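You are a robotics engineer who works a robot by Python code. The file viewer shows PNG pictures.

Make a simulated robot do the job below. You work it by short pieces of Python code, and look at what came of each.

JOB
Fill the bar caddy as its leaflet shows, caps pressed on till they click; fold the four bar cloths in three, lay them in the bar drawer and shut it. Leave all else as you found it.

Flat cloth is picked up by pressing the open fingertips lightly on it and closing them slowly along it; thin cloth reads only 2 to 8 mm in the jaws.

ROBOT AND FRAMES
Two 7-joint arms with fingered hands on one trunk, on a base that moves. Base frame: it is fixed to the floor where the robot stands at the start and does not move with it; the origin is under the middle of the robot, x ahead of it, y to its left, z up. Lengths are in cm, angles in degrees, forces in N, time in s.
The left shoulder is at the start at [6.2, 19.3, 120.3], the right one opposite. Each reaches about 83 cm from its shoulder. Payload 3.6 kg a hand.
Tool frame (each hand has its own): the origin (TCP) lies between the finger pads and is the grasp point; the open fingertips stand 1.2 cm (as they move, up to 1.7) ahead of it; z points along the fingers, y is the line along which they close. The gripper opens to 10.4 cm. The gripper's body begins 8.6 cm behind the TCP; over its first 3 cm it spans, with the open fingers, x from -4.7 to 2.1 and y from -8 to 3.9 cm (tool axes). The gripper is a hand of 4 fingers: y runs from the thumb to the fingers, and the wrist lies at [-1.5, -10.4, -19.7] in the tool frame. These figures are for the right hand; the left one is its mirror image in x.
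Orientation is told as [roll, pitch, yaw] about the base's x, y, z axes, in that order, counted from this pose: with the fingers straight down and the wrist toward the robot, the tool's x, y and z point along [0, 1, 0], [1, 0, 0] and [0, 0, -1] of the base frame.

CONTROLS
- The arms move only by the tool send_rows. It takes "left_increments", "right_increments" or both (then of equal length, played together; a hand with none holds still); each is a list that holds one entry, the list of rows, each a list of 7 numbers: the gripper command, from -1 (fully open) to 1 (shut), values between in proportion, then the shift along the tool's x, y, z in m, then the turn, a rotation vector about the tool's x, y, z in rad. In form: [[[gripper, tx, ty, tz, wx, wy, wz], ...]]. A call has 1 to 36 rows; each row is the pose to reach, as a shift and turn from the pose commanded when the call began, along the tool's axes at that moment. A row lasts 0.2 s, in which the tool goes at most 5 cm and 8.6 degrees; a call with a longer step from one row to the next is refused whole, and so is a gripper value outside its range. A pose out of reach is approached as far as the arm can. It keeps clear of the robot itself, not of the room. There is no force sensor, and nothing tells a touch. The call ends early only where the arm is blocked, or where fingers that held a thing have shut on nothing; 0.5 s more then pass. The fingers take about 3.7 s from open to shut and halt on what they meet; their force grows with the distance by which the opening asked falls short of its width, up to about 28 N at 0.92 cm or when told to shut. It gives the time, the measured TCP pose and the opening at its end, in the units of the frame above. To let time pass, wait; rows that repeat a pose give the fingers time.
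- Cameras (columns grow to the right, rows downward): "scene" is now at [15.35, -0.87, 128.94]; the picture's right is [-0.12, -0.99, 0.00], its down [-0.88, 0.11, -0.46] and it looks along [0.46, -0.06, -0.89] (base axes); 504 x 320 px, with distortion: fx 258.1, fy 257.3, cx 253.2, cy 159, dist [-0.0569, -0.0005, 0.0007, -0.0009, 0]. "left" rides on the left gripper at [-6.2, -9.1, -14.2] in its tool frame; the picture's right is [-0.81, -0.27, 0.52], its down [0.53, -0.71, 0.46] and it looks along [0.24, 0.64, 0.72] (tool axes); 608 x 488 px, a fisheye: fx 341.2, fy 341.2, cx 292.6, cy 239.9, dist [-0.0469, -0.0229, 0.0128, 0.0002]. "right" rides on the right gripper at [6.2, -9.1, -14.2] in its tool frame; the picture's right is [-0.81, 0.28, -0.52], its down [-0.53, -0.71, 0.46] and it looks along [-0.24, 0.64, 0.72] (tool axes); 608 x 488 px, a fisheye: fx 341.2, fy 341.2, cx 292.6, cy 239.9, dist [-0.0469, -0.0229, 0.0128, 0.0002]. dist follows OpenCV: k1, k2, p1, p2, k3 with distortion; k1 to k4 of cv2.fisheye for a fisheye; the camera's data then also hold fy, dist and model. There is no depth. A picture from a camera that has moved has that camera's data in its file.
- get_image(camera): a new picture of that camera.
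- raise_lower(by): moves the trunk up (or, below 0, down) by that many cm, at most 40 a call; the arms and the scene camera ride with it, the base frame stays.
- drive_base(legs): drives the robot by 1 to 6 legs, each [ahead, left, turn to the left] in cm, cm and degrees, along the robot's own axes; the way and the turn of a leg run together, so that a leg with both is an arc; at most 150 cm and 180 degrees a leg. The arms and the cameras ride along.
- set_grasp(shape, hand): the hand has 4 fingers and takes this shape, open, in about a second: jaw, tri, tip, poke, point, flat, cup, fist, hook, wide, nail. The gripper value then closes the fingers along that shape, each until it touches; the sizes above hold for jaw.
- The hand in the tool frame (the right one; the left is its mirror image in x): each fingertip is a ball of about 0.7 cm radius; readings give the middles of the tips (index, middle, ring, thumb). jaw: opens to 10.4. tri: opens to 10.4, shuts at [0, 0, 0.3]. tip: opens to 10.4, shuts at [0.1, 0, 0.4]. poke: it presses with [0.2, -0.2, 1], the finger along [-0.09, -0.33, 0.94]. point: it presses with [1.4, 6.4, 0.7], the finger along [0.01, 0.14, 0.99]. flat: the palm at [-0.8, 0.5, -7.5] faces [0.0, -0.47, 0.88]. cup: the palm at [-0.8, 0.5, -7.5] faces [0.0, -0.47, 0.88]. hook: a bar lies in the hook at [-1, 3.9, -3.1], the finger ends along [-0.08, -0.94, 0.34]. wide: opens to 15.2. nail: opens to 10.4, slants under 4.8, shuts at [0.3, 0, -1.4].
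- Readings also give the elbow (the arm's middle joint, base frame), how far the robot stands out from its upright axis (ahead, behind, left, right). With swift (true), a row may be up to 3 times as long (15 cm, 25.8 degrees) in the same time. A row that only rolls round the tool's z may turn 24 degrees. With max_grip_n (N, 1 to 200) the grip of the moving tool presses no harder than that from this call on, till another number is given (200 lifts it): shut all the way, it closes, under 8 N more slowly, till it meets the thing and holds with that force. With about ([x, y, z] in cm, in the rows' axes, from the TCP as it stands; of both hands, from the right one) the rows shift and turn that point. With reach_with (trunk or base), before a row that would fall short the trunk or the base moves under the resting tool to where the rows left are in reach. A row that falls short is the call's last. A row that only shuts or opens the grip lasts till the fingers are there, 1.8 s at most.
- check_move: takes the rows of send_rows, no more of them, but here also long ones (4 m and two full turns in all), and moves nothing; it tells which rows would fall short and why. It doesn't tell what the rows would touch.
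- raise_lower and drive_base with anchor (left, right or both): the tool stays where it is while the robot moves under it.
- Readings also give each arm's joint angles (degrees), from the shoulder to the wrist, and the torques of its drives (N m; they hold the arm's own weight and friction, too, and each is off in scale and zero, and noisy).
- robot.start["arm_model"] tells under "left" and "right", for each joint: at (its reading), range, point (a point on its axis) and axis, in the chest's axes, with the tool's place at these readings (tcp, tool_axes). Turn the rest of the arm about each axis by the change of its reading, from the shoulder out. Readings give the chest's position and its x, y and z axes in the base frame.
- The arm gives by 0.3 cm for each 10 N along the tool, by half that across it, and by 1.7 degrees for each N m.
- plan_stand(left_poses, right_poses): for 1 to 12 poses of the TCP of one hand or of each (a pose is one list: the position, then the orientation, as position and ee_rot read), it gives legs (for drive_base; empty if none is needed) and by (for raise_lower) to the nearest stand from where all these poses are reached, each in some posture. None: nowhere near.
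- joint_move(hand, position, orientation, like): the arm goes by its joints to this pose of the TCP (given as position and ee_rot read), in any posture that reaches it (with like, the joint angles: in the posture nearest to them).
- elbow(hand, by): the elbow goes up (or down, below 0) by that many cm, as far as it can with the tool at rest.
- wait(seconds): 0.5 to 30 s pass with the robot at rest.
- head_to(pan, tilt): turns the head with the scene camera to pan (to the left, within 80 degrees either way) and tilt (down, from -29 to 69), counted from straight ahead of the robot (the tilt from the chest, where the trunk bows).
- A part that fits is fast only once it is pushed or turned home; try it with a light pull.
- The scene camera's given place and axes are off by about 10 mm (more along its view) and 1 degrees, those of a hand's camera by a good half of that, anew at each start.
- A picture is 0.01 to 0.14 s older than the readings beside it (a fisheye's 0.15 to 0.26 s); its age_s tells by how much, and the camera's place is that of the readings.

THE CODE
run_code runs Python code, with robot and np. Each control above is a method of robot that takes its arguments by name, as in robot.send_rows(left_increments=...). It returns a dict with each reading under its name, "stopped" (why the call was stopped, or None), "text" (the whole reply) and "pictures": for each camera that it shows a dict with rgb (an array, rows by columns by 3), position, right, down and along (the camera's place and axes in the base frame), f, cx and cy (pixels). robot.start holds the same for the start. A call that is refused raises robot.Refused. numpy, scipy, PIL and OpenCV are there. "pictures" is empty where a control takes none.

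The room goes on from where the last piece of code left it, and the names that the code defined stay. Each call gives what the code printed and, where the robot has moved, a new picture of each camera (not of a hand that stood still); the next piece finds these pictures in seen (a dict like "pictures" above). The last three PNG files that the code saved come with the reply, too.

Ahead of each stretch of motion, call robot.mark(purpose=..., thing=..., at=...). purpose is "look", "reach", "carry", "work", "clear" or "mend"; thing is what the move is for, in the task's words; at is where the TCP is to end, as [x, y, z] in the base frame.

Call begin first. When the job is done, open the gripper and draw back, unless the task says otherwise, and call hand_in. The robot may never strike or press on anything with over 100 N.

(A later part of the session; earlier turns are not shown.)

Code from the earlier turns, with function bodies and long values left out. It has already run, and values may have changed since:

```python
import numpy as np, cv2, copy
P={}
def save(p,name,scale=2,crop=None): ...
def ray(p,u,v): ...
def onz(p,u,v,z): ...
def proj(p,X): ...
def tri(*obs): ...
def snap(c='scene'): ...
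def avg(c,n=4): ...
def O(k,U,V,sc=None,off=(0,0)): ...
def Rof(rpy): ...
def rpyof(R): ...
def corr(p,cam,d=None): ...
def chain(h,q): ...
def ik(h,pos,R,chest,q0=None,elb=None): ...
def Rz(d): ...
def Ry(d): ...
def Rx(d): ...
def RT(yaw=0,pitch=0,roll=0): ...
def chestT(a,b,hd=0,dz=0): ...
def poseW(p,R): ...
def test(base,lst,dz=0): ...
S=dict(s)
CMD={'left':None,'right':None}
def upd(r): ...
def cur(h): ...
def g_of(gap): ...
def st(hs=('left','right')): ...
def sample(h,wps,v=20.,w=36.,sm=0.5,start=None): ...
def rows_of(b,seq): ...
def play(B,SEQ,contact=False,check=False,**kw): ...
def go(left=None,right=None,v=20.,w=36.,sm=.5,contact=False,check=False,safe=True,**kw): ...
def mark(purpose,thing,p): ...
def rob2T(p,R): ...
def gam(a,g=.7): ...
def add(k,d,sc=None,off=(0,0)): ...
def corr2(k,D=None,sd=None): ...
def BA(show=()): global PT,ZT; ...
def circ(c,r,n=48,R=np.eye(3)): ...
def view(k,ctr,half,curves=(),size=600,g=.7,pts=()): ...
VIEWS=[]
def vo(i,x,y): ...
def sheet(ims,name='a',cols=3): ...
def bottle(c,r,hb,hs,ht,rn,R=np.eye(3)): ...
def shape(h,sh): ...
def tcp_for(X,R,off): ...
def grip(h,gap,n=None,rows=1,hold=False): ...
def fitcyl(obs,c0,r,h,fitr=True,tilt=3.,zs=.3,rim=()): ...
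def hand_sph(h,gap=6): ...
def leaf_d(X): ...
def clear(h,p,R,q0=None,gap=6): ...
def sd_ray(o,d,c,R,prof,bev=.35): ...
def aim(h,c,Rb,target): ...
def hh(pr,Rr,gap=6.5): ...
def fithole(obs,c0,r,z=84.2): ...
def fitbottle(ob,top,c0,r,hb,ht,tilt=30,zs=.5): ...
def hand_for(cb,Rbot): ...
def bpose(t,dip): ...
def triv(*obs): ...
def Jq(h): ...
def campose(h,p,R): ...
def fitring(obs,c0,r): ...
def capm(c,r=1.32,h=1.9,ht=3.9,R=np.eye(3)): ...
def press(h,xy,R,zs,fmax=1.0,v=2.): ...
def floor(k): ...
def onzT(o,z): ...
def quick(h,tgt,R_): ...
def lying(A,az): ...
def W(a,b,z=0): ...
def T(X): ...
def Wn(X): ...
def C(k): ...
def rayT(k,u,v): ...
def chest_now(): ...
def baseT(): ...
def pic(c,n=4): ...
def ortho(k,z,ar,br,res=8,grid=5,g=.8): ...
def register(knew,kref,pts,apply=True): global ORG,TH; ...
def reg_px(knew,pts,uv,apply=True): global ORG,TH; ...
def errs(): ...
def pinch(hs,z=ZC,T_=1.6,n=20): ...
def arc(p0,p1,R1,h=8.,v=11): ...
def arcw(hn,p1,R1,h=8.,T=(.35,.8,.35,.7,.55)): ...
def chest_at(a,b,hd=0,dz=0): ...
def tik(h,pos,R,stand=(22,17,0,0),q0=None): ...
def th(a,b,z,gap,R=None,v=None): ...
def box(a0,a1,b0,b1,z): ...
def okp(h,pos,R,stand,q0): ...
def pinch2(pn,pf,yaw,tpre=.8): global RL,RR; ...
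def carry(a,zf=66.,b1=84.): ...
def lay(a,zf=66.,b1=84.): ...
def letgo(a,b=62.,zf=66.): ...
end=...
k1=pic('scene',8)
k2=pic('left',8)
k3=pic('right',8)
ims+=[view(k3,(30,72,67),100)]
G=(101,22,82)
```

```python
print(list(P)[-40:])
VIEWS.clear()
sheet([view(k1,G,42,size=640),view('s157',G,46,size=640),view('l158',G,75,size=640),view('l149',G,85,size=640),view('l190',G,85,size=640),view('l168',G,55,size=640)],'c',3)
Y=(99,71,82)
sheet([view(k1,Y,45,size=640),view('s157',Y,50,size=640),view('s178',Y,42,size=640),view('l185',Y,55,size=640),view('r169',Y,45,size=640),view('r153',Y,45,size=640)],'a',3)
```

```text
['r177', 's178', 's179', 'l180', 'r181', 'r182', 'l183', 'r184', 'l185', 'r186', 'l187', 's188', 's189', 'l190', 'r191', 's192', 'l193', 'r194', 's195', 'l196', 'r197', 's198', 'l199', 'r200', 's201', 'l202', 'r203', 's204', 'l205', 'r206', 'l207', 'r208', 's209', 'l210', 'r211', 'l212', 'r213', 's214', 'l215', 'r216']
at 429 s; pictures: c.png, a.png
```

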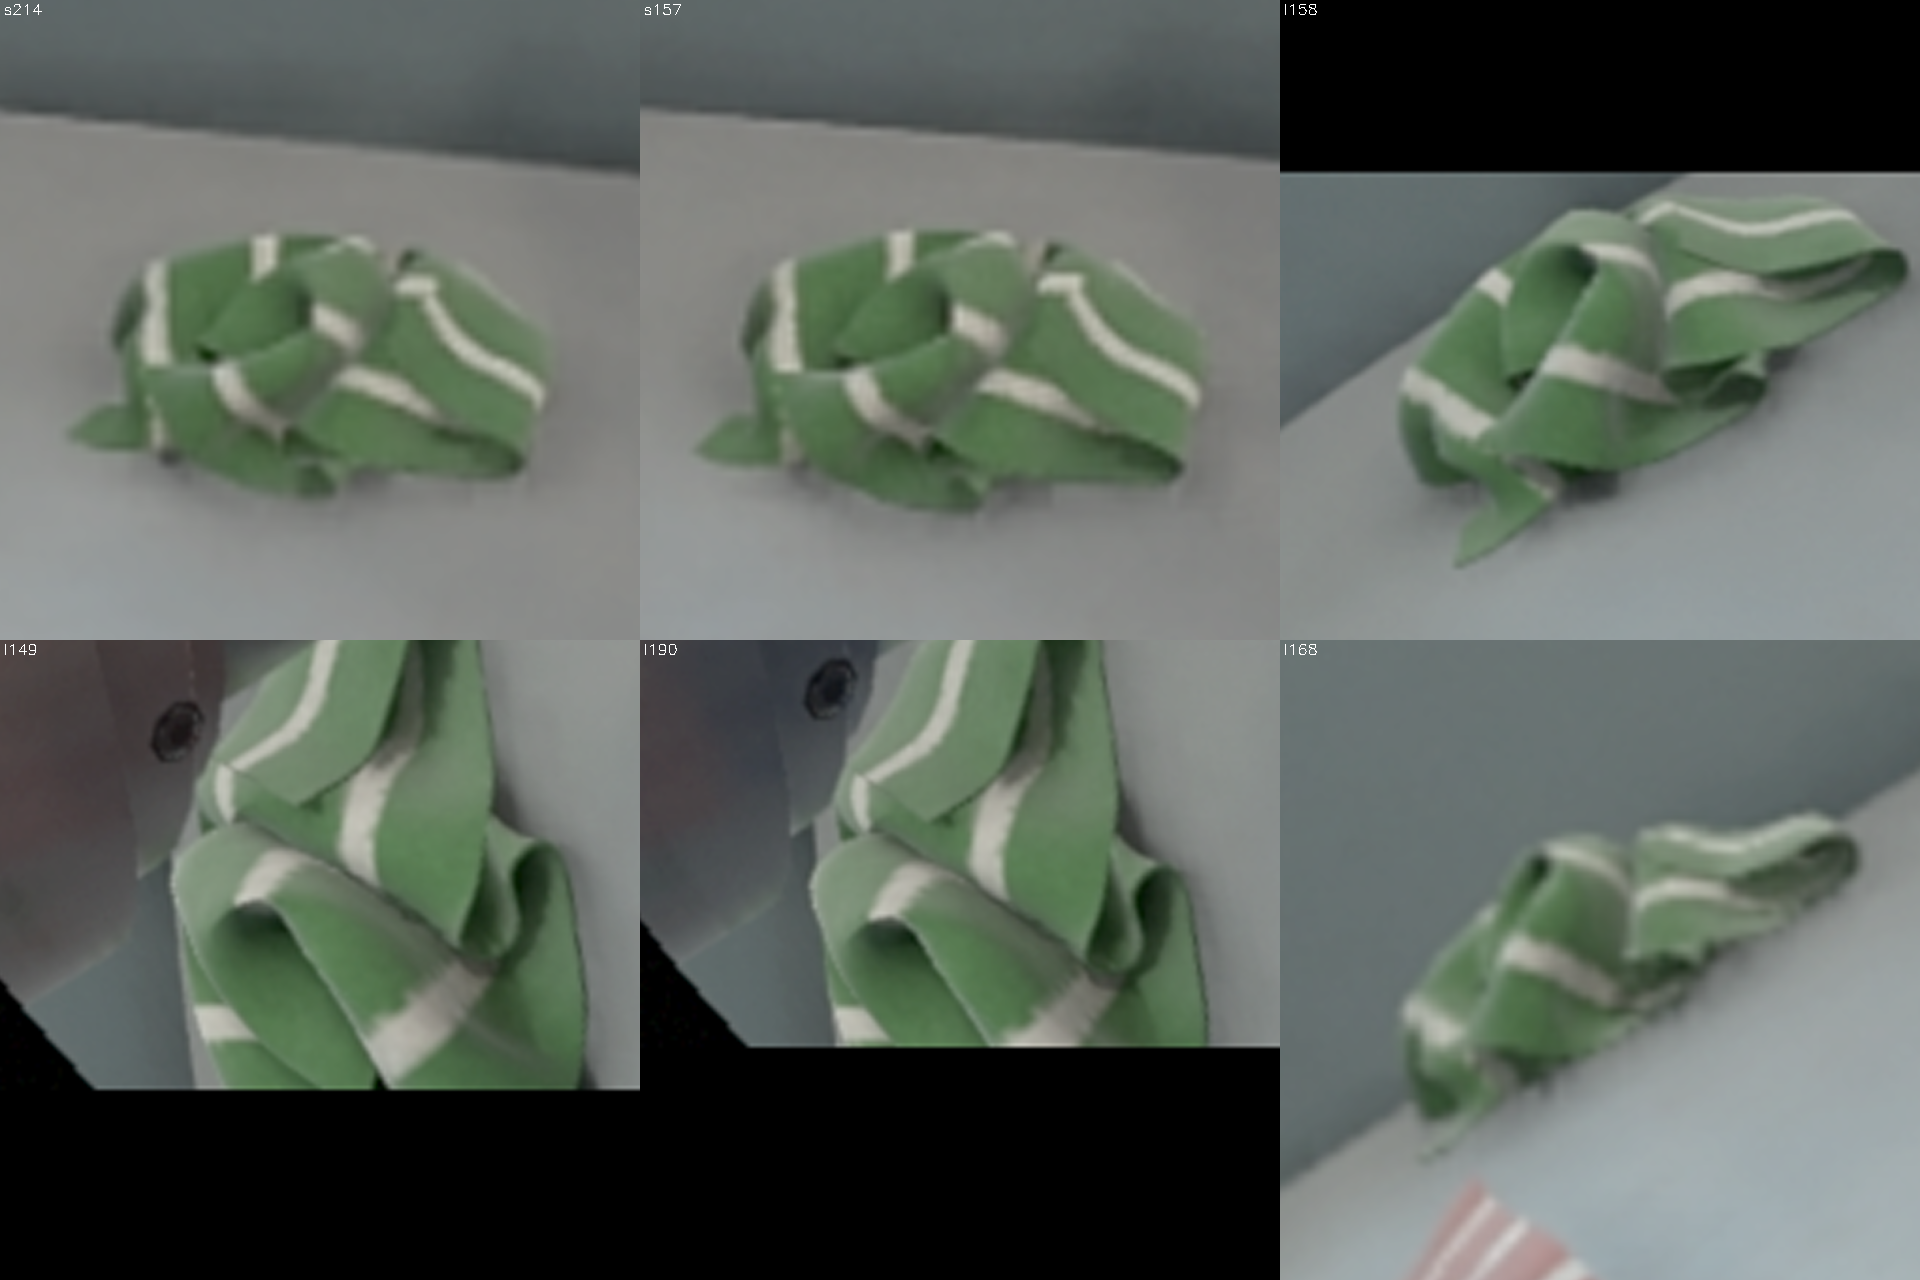

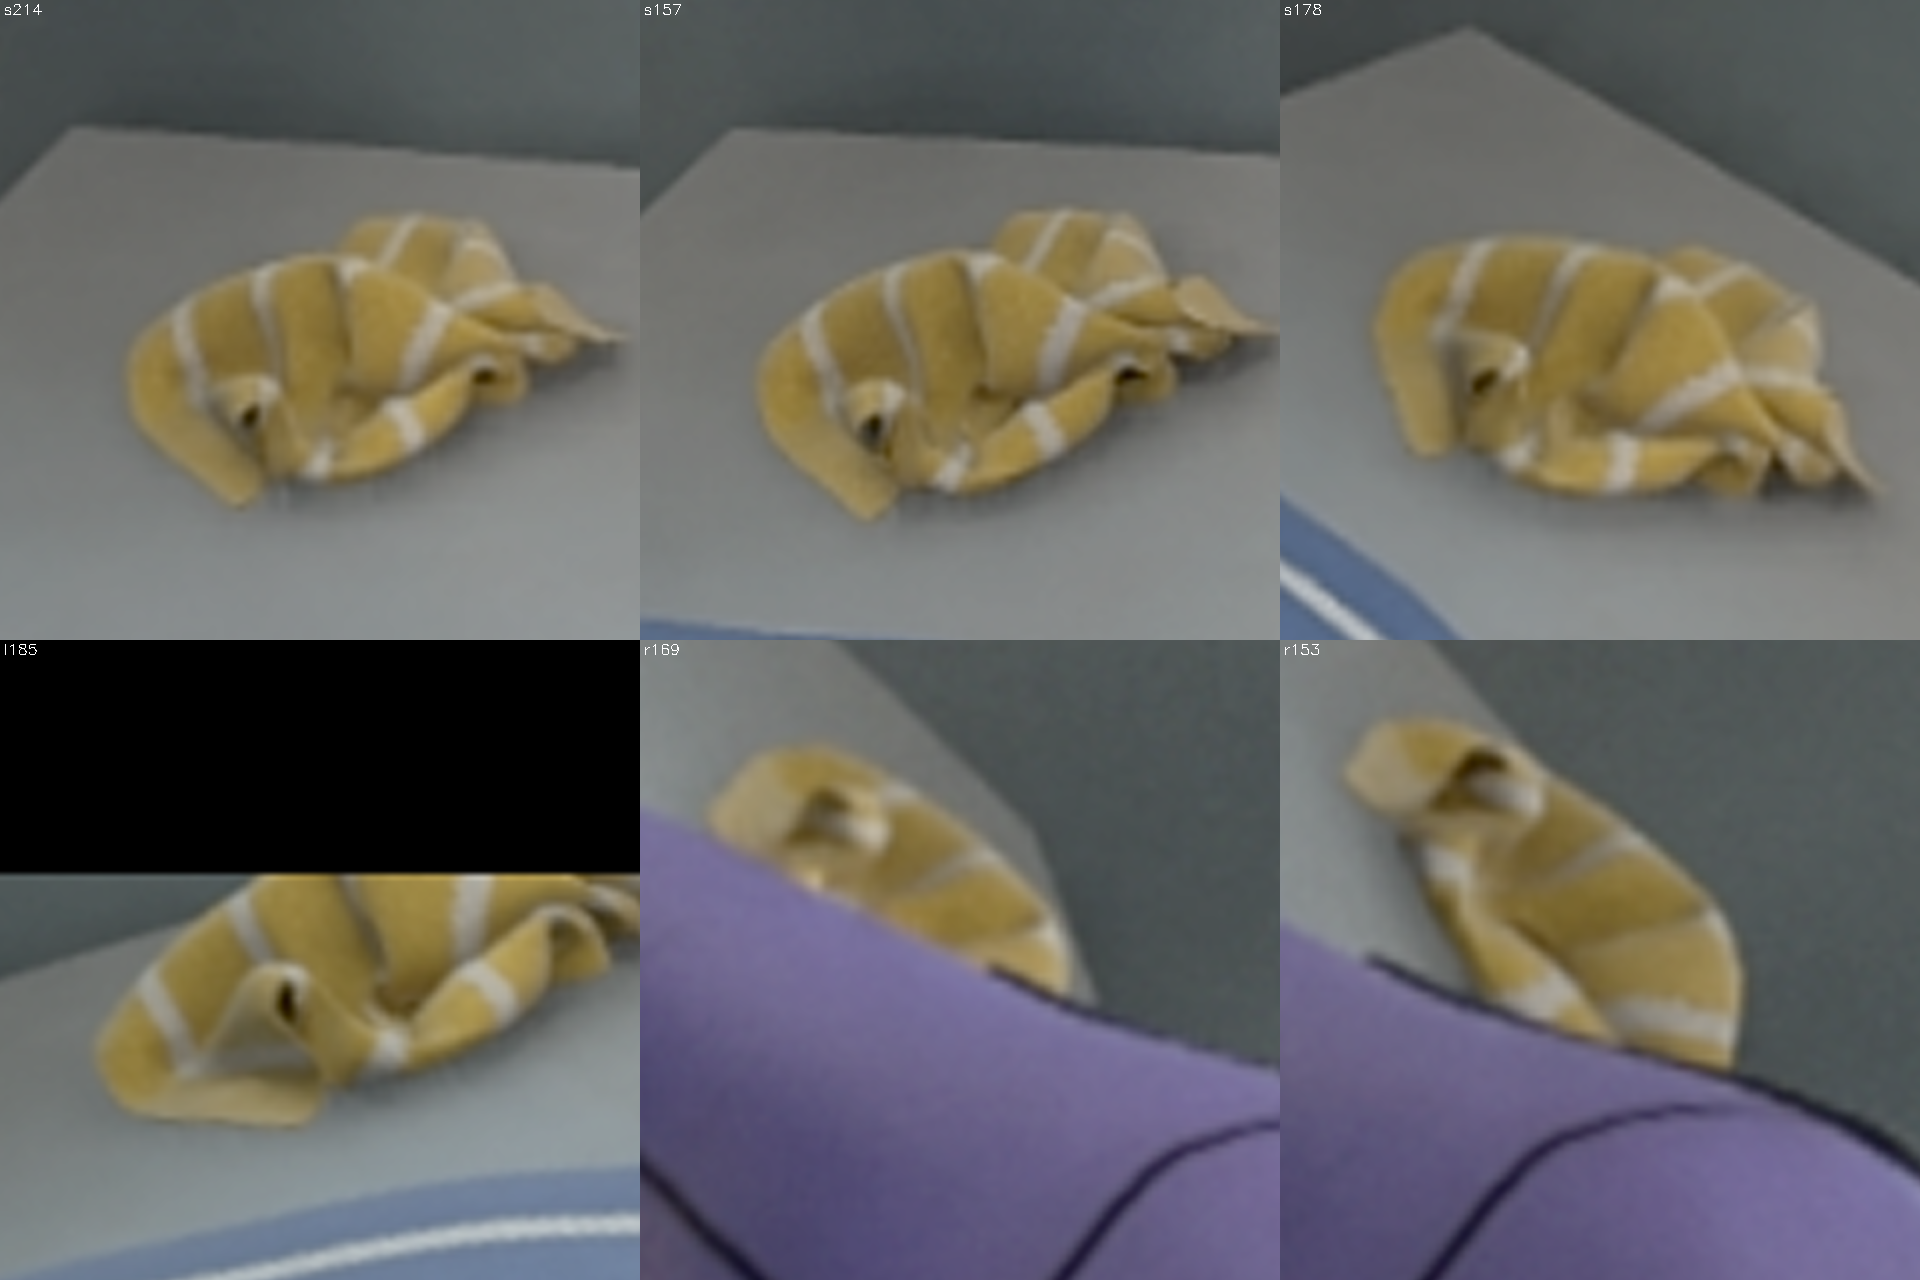

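```python
print('A',triv(vo(3,292,803-640),vo(4,918-640,818-640),vo(0,383,340),vo(2,1690-1280,265)))
print('A2',triv(vo(3,292,803-640),vo(4,918-640,818-640),vo(0,383,340)))
print('loop',triv(vo(0,522,462),vo(2,1905-1280,265),vo(5,1858-1280,855-640)))
print('C',triv(vo(0,66,434),vo(1,694-640,449),vo(2,1455-1280,568),vo(5,1420-1280,1162-640)))
print('B',triv(vo(0,140,371),vo(1,775-640,375),vo(2,1478-1280,447),vo(5,1468-1280,1040-640)))
print('arch',triv(vo(0,311,312),vo(2,1593-1280,262),vo(3,245,902-640)))
```

```text
A (array([96.98, 18.95, 84.25]), [0.24, 0.43, 0.23, 0.62])
A2 (array([95.9 , 19.17, 85.1 ]), [0.16, 0.11, 0.05])
loop (array([94.63, 12.61, 80.62]), [0.12, 0.1, 0.03])
C (array([93.57, 31.9 , 80.15]), [0.1, 0.04, 0.05, 0.18])
B (array([95.29, 28.72, 82.67]), [0.39, 0.23, 0.16, 0.7])
arch (array([95.61, 22.06, 86.28]), [0.17, 0.27, 0.28])
at 429 s; pictures: none, as the robot has not moved
```

```python
cp0,cR0=chest_now();(ba,bb),hd0=baseT();print(cp0,ba,bb,hd0)
def jpath(h,q0,q1,stand):
    cp,cR=chest_at(*stand)
    for u in np.linspace(0,1,11):
        P_,R_,pts,_=chain(h,np.array(q0)*(1-u)+np.array(q1)*u)
        p=cp+cR@P_;R=cR@R_;sg=1 if h=='right' else -1
        ex=[p+R@np.array([sg*x,y,z]) for x,y,z in((0,-4.8,1),(0,4.8,1),(-4.7,5,-3),(6.2,-9.1,-14.2))]
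        print(round(u,1),np.round(p),'low',np.round(min(e[2] for e in ex),1),'elb',np.round(cp+cR@pts[3]),'wr',np.round(cp+cR@pts[5]))
stand=(31,17.8,0,0)
for pos,R in(((86,36,94),RT(-20,-20)),((80,42,96),RT(-20,-25))):
    q,e,pts=ik('left',np.array(pos,float),R,chest_at(*stand),[50,35,-40,80,20,-50,20]);print(q,e)
    jpath('left',S['left_joint angles'],q,stand)
for h,pos,R in(('right',(97,18,85),RT(0,-10)),('right',(97,18,85),RT(45,-10)),('right',(97,18,85),RT(90,0)),('left',(95,28,83),RT(0,-10)),('left',(95,28,83),RT(-60,-10)),('left',(87,70,81),RT(30,-1)),('left',(87,70,81),RT(30,-20)),('left',(100,60,82),RT(20,-35))):
    print(h,pos,tik(h,pos,R,stand,[50,35,-40,80,20,-50,20]))
```

```text
[ 16.85  17.28 127.69] 15.325834780965998 17.768608028052792 0.01979469755874419
[ 40.64  46.14 -35.24 104.86  32.12 -42.48  22.82] 2.3120268457963473e-05
0.0 [58. 64. 86.] low 83.1 elb [ 22.  51. 102.] wr [50. 48. 99.]
0.1 [67. 62. 91.] low 87.5 elb [ 24.  52. 102.] wr [ 53.  47. 100.]
0.2 [74. 58. 97.] low 92.9 elb [ 27.  52. 101.] wr [ 55.  46. 100.]
0.3 [ 79.  51. 102.] low 97.8 elb [ 30.  53. 101.] wr [ 58.  45. 101.]
0.4 [ 82.  44. 105.] low 101.0 elb [ 33.  54. 101.] wr [ 60.  44. 102.]
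0.5 [ 83.  37. 107.] low 102.1 elb [ 35.  55. 101.] wr [ 62.  44. 103.]
0.6 [ 83.  32. 106.] low 100.9 elb [ 38.  55. 102.] wr [ 64.  43. 104.]
0.7 [ 83.  29. 103.] low 98.3 elb [ 40.  56. 103.] wr [ 66.  43. 105.]
0.8 [84. 29. 99.] low 95.2 elb [ 42.  57. 104.] wr [ 68.  43. 106.]
0.9 [85. 31. 96.] low 92.7 elb [ 44.  57. 106.] wr [ 69.  43. 107.]
1.0 [86. 36. 94.] low 91.4 elb [ 46.  58. 107.] wr [ 71.  43. 109.]
[ 22.37  63.13 -24.73 116.54  30.61 -29.04  31.7 ] 0.0001443400620096843
0.0 [58. 64. 86.] low 83.1 elb [ 22.  51. 102.] wr [50. 48. 99.]
0.1 [66. 63. 92.] low 88.3 elb [ 24.  53. 102.] wr [ 52.  47. 100.]
0.2 [72. 60. 98.] low 94.2 elb [ 26.  54. 103.] wr [ 54.  47. 101.]
0.3 [ 77.  54. 104.] low 99.4 elb [ 28.  56. 103.] wr [ 56.  47. 102.]
0.4 [ 79.  48. 107.] low 102.7 elb [ 30.  57. 104.] wr [ 57.  47. 103.]
0.5 [ 80.  42. 108.] low 103.8 elb [ 32.  58. 105.] wr [ 59.  47. 104.]
0.6 [ 80.  37. 107.] low 102.7 elb [ 34.  60. 106.] wr [ 60.  47. 105.]
0.7 [ 79.  34. 105.] low 100.1 elb [ 35.  61. 107.] wr [ 61.  48. 106.]
0.8 [ 79.  35. 101.] low 97.0 elb [ 37.  62. 109.] wr [ 62.  48. 107.]
0.9 [79. 37. 98.] low 94.4 elb [ 38.  63. 110.] wr [ 63.  49. 108.]
1.0 [80. 42. 96.] low 93.1 elb [ 39.  64. 112.] wr [ 64.  49. 109.]
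right (97, 18, 85) e 0.0 marg 19(j2) q [ 64.  -4. -45.  45.  -3. -48.  47.] elb [ 59.   2. 108.] wr [ 83.  17. 103.]
right (97, 18, 85) e 0.0 marg 19(j2) q [ 72.  -4. -28.  22.  57. -40. -51.] elb [ 62.   2. 112.] wr [ 88.   7. 103.]
right (97, 18, 85) e 7.7 marg 26(j2) q [ 67.   3. -35.  45.  59. -63. -74.] elb [ 60.  -2. 109.] wr [ 87.   7. 107.]
left (95, 28, 83) e 0.0 marg 35(j2) q [ 54.  12. -40.  63.   4. -48.  38.] elb [ 55.  41. 104.] wr [ 81.  30. 101.]
left (95, 28, 83) e 0.7 marg 14(j4) q [ 73.   6. -16.  16.  68. -56. -84.] elb [ 62.  39. 112.] wr [ 89.  40. 101.]
left (87, 70, 81) e 0.0 marg 41(j4) q [ 53.  42. -26.  43.  36. -40.  22.] elb [ 51.  56. 109.] wr [ 77.  66. 101.]
left (87, 70, 81) e 0.0 marg 55(j4) q [ 35.  38. -11.  57.   5. -26.  43.] elb [ 45.  55. 105.] wr [72. 63. 96.]
left (100, 60, 82) e 0.5 marg 9(j4) q [ 64.  19. -16.  11.  40.  12. -10.] elb [ 58.  46. 109.] wr [81. 54. 93.]
at 429 s; pictures: none, as the robot has not moved
```

```python
mark('reach','green bar cloth',(96,19,85))
r=upd(robot.drive_base(legs=[[15.5,0,0]]));print(r['stopped'],baseT());st()
pw=poseW(np.array((84,37,95.)),RT(-15,-18))
r=upd(robot.joint_move(hand='left',position=pw[:3],orientation=pw[3:],like=[40,46,-35,105,32,-42,23]));print(r['stopped']);CMD['left']=None;st()
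go(right=[((88,14,95),RT(10,-15),5,20)],w=45)
k1=pic('scene',8);k2=pic('left',8);k3=pic('right',8)
VIEWS.clear();G=(98,22,82)
sheet([view(k1,G,48,size=800),view(k2,G,110,size=800),view(k3,G,120,size=800)],'c',3)
```

```text
None (array([30.45, 17.25]), np.float64(-0.2802053024412565))
left [57.3  63.89 85.99] ypr [ 69.9 -25.3  -0. ] gap 6.49 q [-17.  27.   7. 123. 144.  80. -94.] elb [ 21.  51. 102.]
right [66.21 13.96 90.06] ypr [80.  -0.1  0. ] gap 6.6 q [ 69.  46. -79. 116.  68. -50. -14.] elb [ 53. -22. 113.]
None
left [84.04 37.   94.98] ypr [-15.  -17.8  -0.1] gap 6.49 q [ 38.  46. -31. 110.  28. -51.  28.] elb [ 45.  58. 107.]
right [66.18 13.96 90.08] ypr [80.  -0.1 -0.1] gap 6.6 q [ 69.  46. -79. 116.  68. -50. -14.] elb [ 53. -22. 113.]
11 rows: every row is in reach
["right joints allow a turn about the tool's z of: [130.0, -130.0]"]
right [87.98 13.94 94.96] ypr [  9.8 -15.1   0.2] gap 5.09 q [ 62.  25. -59.  98.  12. -66.  52.] elb [ 56. -13. 108.]
at 437 s; pictures: scene, right, left
```

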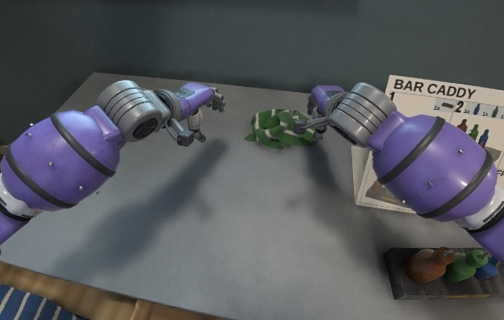

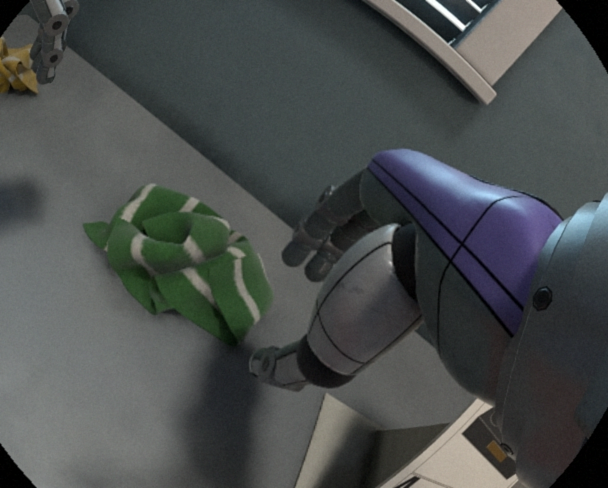

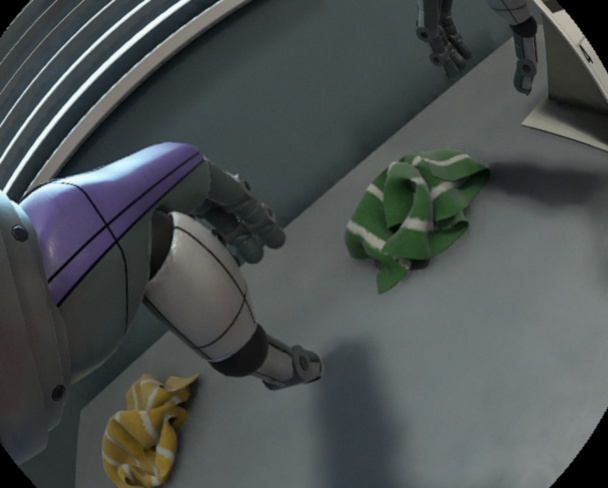

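```python
VIEWS.clear()
sheet([view(k2,G,90,size=950,g=.6),view(k3,G,105,size=950,g=.55)],'c',2)
sheet([view(k1,G,42,size=800)],'b',1)
```

```text
at 437 s; pictures: c.png, b.png
```

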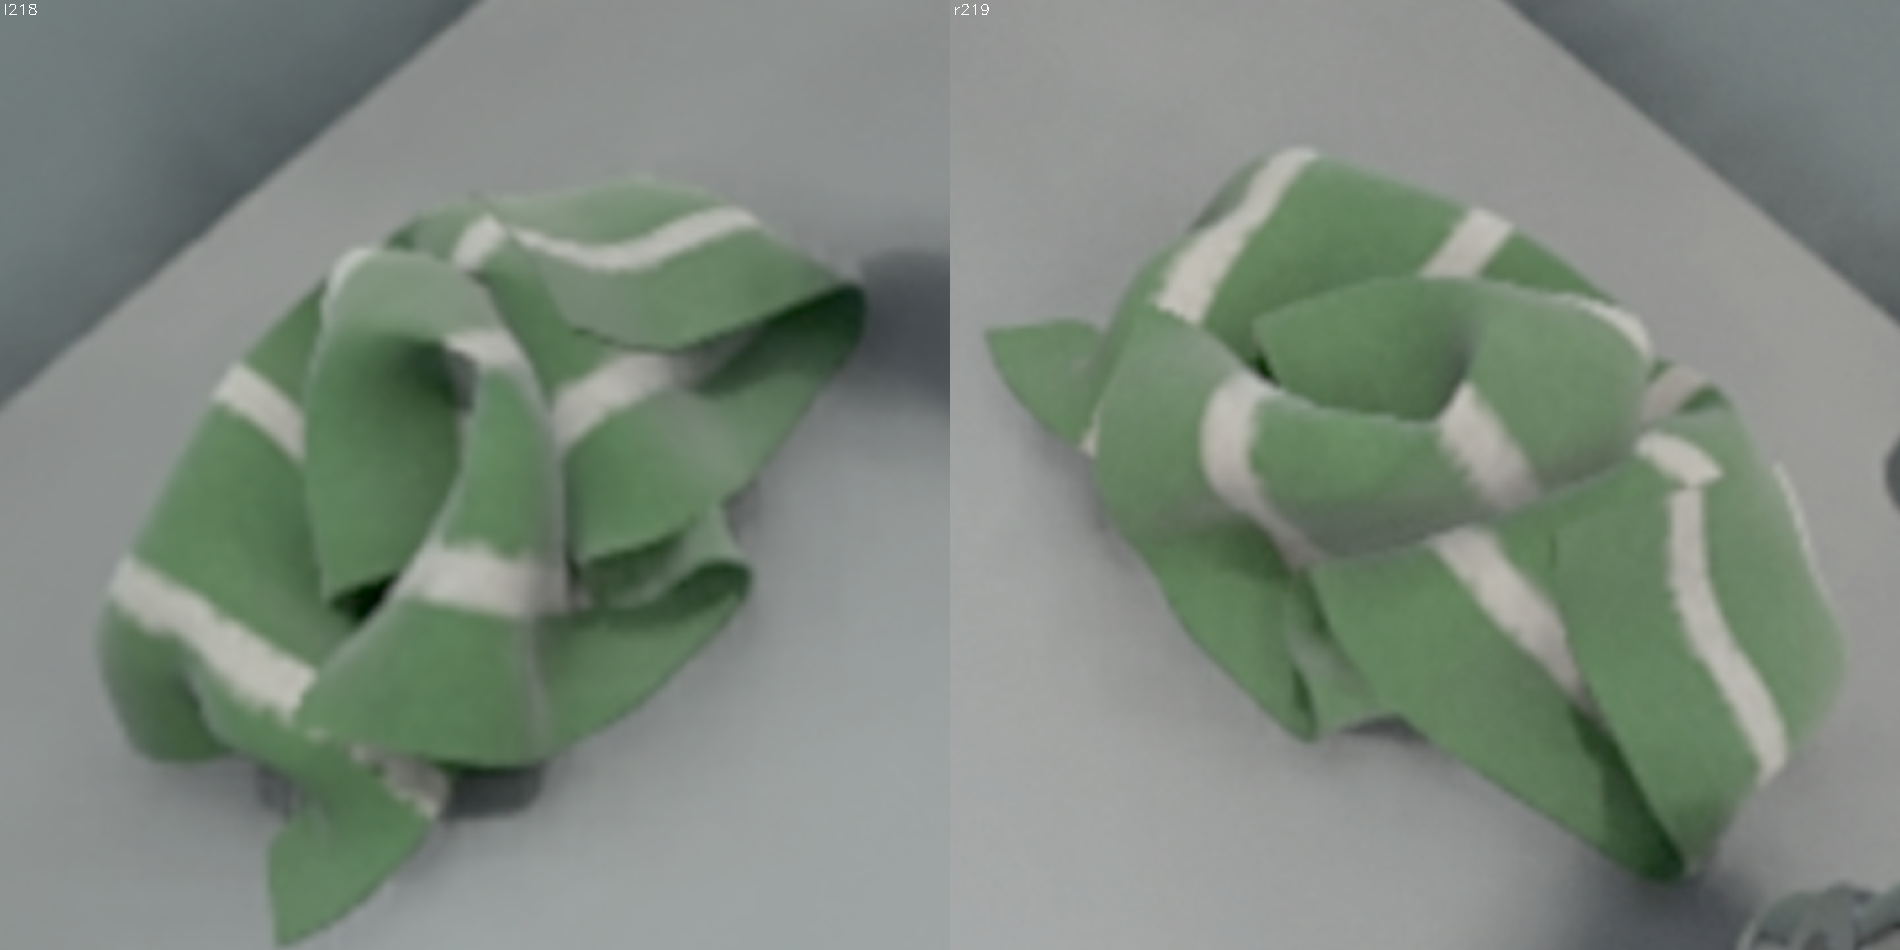

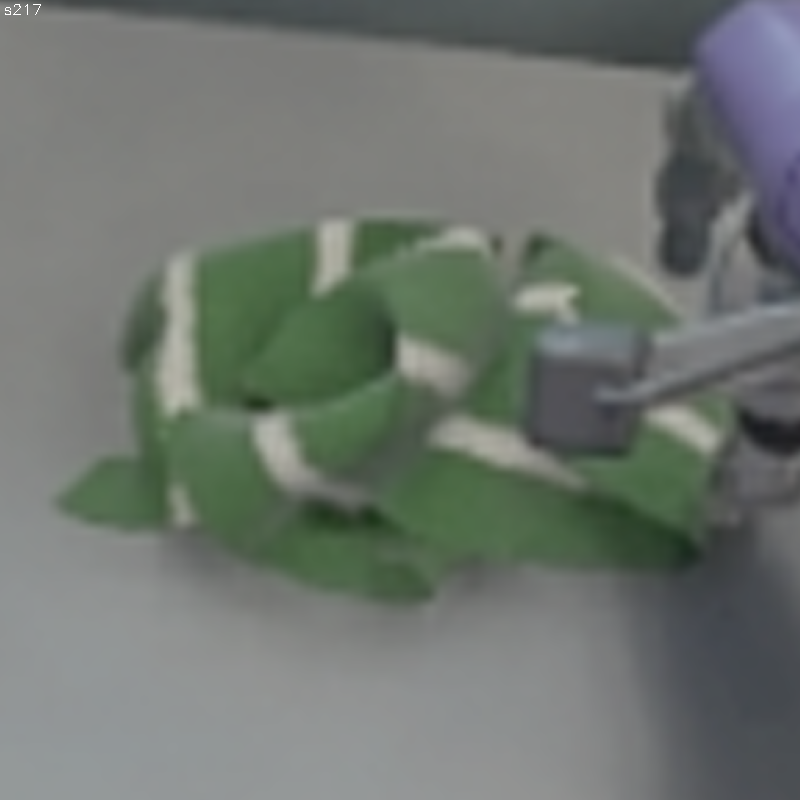

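```python
def t3(l,r,s=None):
    o=[vo(0,*l),vo(1,r[0]-950,r[1])]+([vo(2,*s)] if s else []);return triv(*o)
for nm,a in dict(B=((293,715),(1140,312),(165,415)),s1=((420,568),(1255,385),(272,412)),s2=((462,358),(1455,405),(398,355)),E=((330,605),(1253,322),(243,380)),A=((573,328),(1553,535)),As1=((505,228),(1688,485)),
   s1low=((572,600),(1305,565)),C=((278,945),(985,330),(55,500)),loop=((864,305),(1680,878),(700,553)),Ls1=((310,695),(1180,315),(178,410)),Ltop=((122,575),(1300,152),(182,255))).items():
    print(nm,t3(*a))
```

```text
B (array([95.54, 28.83, 82.59]), [0.06, 0.05, 0.02])
s1 (array([94.82, 25.41, 83.98]), [0.11, 0.1, 0.13])
s2 (array([96.  , 21.96, 85.96]), [0.03, 0.16, 0.19])
E (array([96.8 , 26.72, 83.19]), [0.1, 0.11, 0.03])
A (array([96.88, 18.88, 84.08]), [0.1, 0.1])
As1 (array([100.25,  17.38,  84.66]), [0.02, 0.02])
s1low (array([94.96, 22.69, 80.44]), [0.13, 0.13])
C (array([94.09, 31.99, 79.79]), [0.1, 0.13, 0.05])
loop (array([94.69, 12.46, 80.5 ]), [0.11, 0.08, 0.04])
Ls1 (array([96.16, 28.34, 82.35]), [0.15, 0.22, 0.23])
Ltop (array([100.81,  29.18,  84.28]), [0.07, 0.07, 0.09])
at 437 s; pictures: none, as the robot has not moved
```

```python
shape('left','tri')
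RB=RT(0,-10)
go(left=[((92.5,25.5,91),RB,2.2,16),((94.4,24.4,87),None,None,8)],right=[((74,11,97),RT(35,-28),6,20)],sm=.4)
k2=pic('left',6);k3=pic('right',6)
p,R=cur('left');tg=np.array((94.7,24.4,83.3));tp=[tg+R@np.array(t) for t in S['left_fingertips'] if t[2]>-1]
VIEWS.clear();sheet([view(k2,tg,110,size=800,pts=tp),view(k3,tg,70,size=800,pts=tp)],'c',2);print(S['left_fingertips'])
```

```text
[[-0.89, 5.68, 0.37], [0.92, 5.95, 0.33], [2.52, -0.72, -5.2], [0.0, -5.88, 0.15]]
20 rows: every row is in reach
["left joints allow a turn about the tool's z of: [80.0, -70.0]", "right joints allow a turn about the tool's z of: [120.0, -40.0]"]
left [94.41 24.4  87.02] ypr [ -0.3 -10.2   0.1] gap 2.2 q [ 55.  10. -40.  69.   3. -56.  39.] elb [ 55.  40. 104.]
right [73.96 11.04 97.01] ypr [ 35.1 -27.6  -0.2] gap 5.91 q [ 45.  54. -58. 129.   8. -40.  49.] elb [ 45. -26. 110.]
[[-0.84, 1.66, 0.42], [0.94, 1.82, 0.4], [2.43, -0.77, -5.5], [0.03, -1.91, 0.37]]
at 442 s; pictures: scene, right, left, c.png
```

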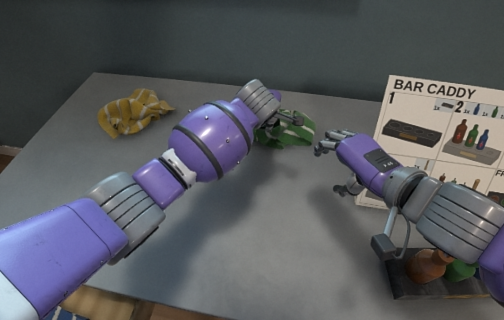

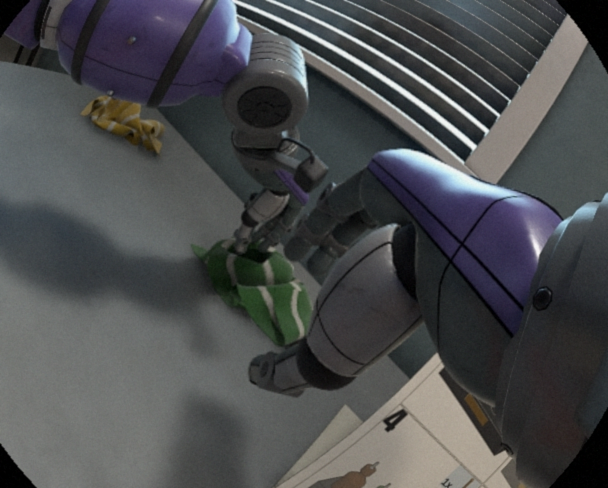

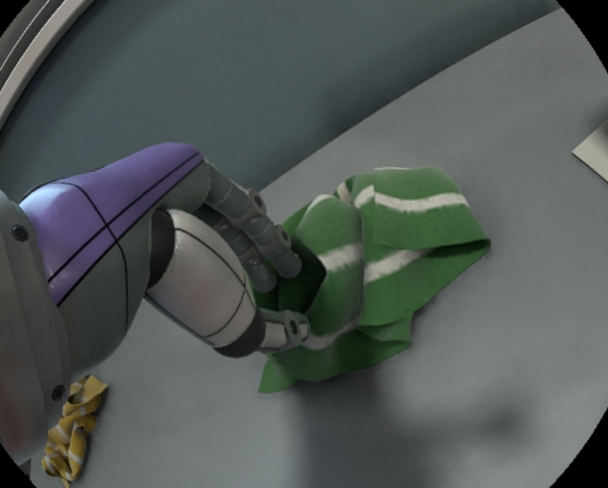

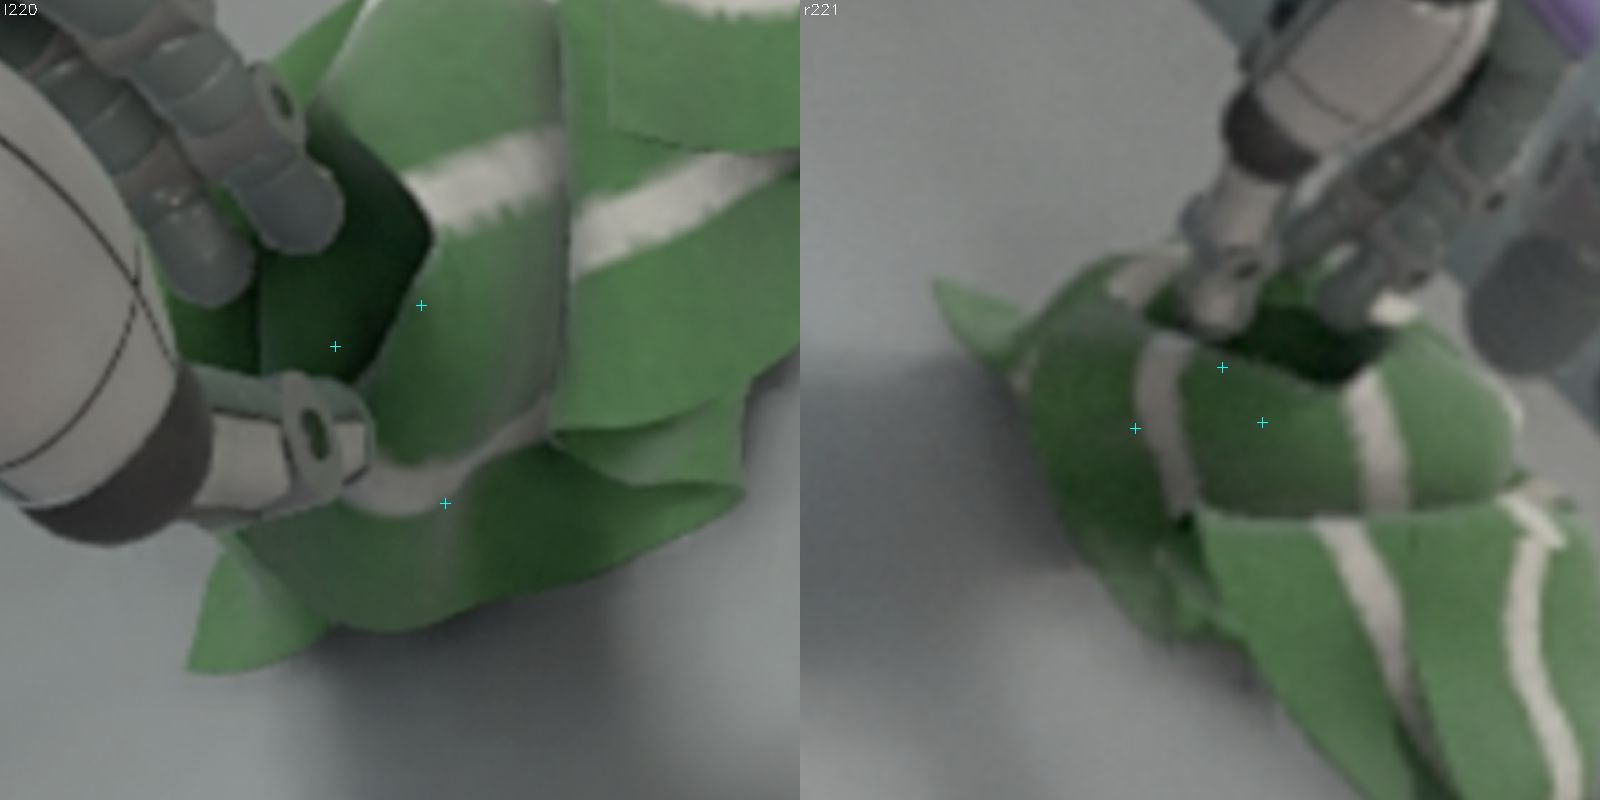

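```python
go(left=[((94.5,24.6,83.2),None,None,6),(None,None,0,None,.9),(None,None,None,None,.3)],sm=.3,max_grip_n=15)
mark('work','green bar cloth',(72,36,116))
go(left=[((92,26,93),None,None,12)],sm=.4)
k1=pic('scene');k2=pic('left');k3=pic('right')
sheet([view(k2,(330,330),170,size=800),view(k3,(93,24,88),100,size=800)],'c',2)
```

```text
11 rows: every row is in reach
["left joints allow a turn about the tool's z of: [60.0, -60.0]"]
left [94.58 24.59 83.22] ypr [ -0.3 -10.3   0.1] gap 0.46 q [ 54.   8. -40.  61.   0. -49.  40.] elb [ 55.  39. 104.]
7 rows: every row is in reach
["left joints allow a turn about the tool's z of: [100.0, -90.0]"]
left [91.94 26.06 93.  ] ypr [ -0.3 -10.3   0.1] gap 0.04 q [ 54.  16. -38.  86.   7. -69.  38.] elb [ 55.  43. 104.]
at 447 s; pictures: scene, left, c.png
```

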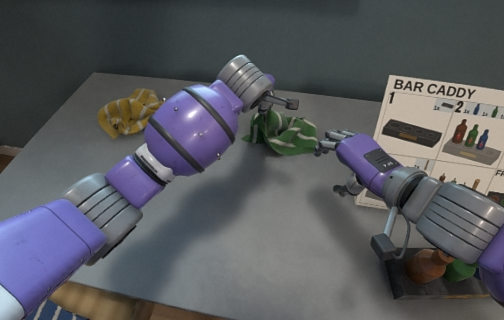

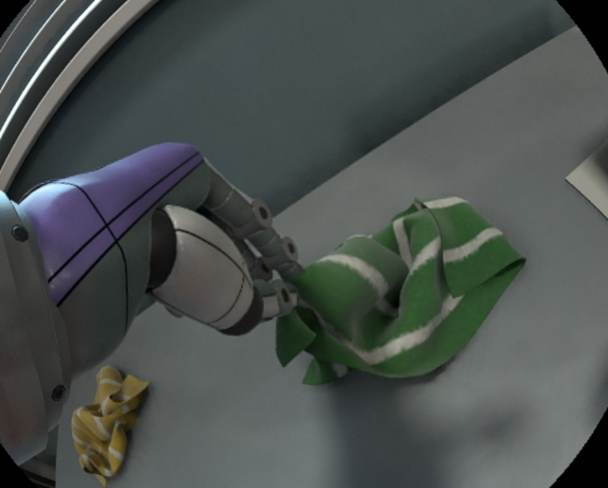

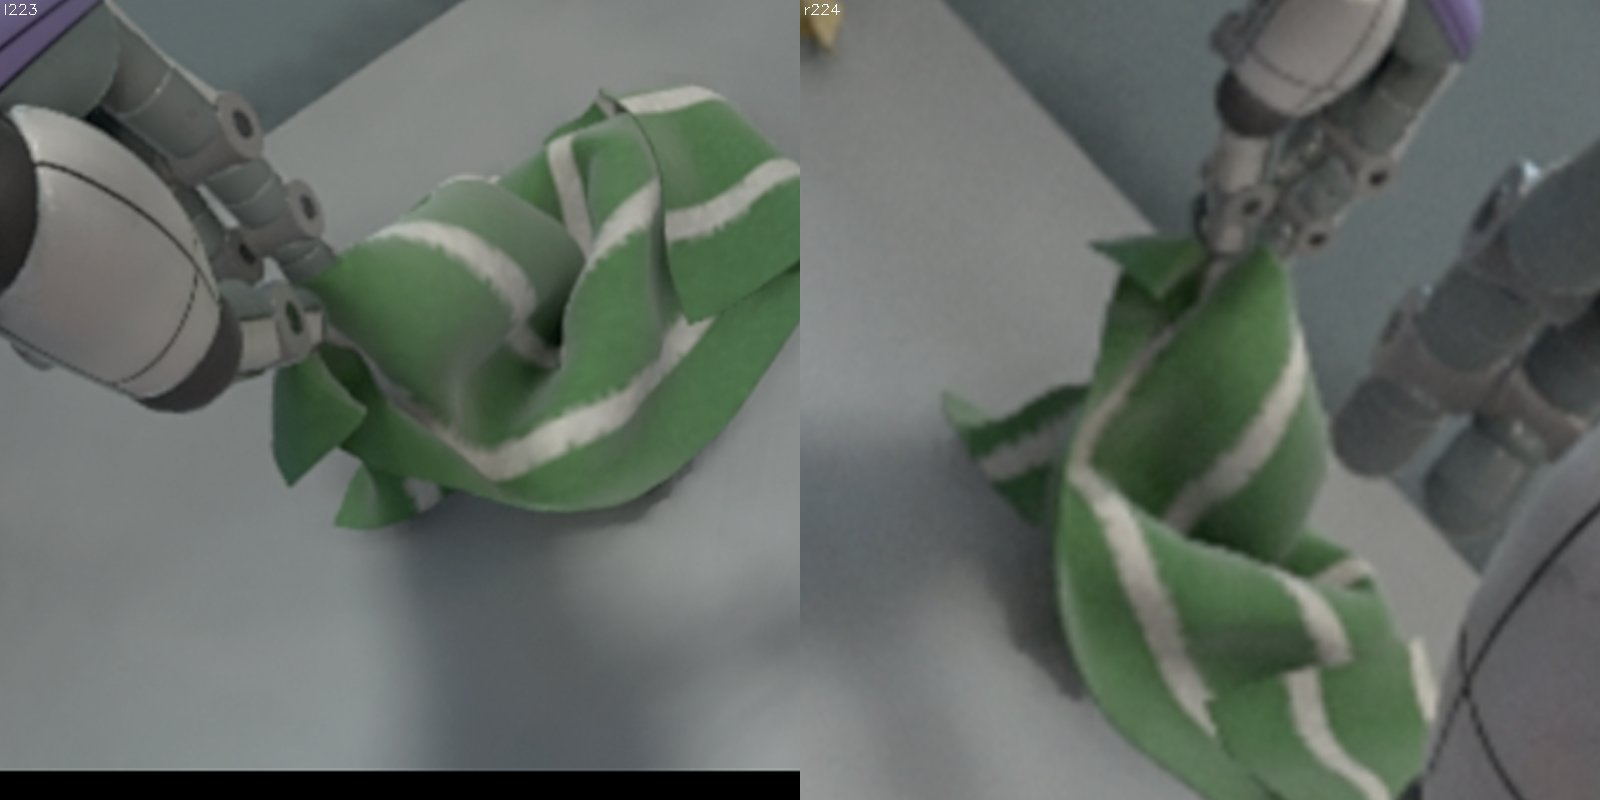

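```python
Lw=[((86,30,104),RT(0,-25),None,18),((78,36,113),RT(0,-45),None,18)]
go(left=Lw,right=[((68,10,98),RT(45,-40),6,10)],sm=.5)
k1=pic('scene',6);k2=pic('left',6);k3=pic('right',6)
VIEWS.clear()
sheet([view(k2,(330,350),150,size=900),view(k3,(79,36,100),190,size=900)],'c',2)
sheet([view(k1,(79,36,100),110,size=900)],'b',1)
```

```text
10 rows: left hand would fall short: row 10 (row 10: joint 4 at its end (1 is at the shoulder); short by 0.6 cm and 1.0 degrees; the last pose is in reach with the trunk moved by -25.0 cm; with reach_with the robot looks for a place from which the rows are in reach)
Traceback (most recent call last):
  File "code167", line 3, in <module>
    go(left=Lw,right=[((68,10,98),RT(45,-40),6,10)],sm=.5)
    ~~^^^^^^^^^^^^^^^^^^^^^^^^^^^^^^^^^^^^^^^^^^^^^^^^^^^^
  File "code12", line 67, in go
    if safe and not play(dict(B),dict(SEQ),check=True): raise RuntimeError('not in reach')
                                                        ^^^^^^^^^^^^^^^^^^^^^^^^^^^^^^^^^^
RuntimeError: not in reach
at 447 s; pictures: scene
```

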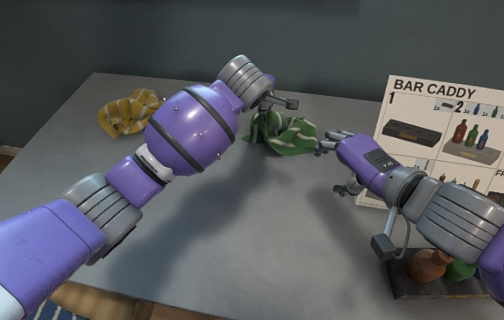

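```python
go(left=[((90,30,104),RT(0,-25),None,18),((89,36,115),RT(0,-45),None,18)],right=[((76,11,98),RT(45,-40),6,10)],sm=.5)
r=upd(robot.drive_base(legs=[[-10,0,0]]));print(r['stopped'],baseT());st()
k1=pic('scene',6);k2=pic('left',6);k3=pic('right',6)
VIEWS.clear()
sheet([view(k2,(330,350),150,size=900),view(k3,(79,36,100),190,size=900)],'c',2)
sheet([view(k1,(79,36,100),110,size=900)],'b',1)
```

```text
10 rows: every row is in reach
["left joints allow a turn about the tool's z of: [270.0, -130.0]", "right joints allow a turn about the tool's z of: [140.0, -270.0]"]
left [ 88.96  35.91 114.97] ypr [  0.2 -45.   -0.2] gap 0.0 q [ 47.  36. -25. 123.   0. -63.  43.] elb [ 50.  54. 106.]
right [75.99 10.91 98.01] ypr [ 44.9 -40.   -0. ] gap 5.92 q [ 42.  56. -56. 120.   5. -13.  48.] elb [ 44. -27. 110.]
None (array([20.38, 17.48]), np.float64(-0.08020530244125723))
left [ 79.    35.97 114.97] ypr [  0.2 -44.9  -0.2] gap 0.0 q [ 47.  36. -25. 122.   0. -63.  43.] elb [ 39.  54. 106.]
right [66.01 10.94 97.99] ypr [ 44.9 -40.   -0. ] gap 5.92 q [ 42.  56. -56. 120.   5. -13.  48.] elb [ 34. -27. 110.]
at 453 s; pictures: scene, right, left, c.png, b.png
```

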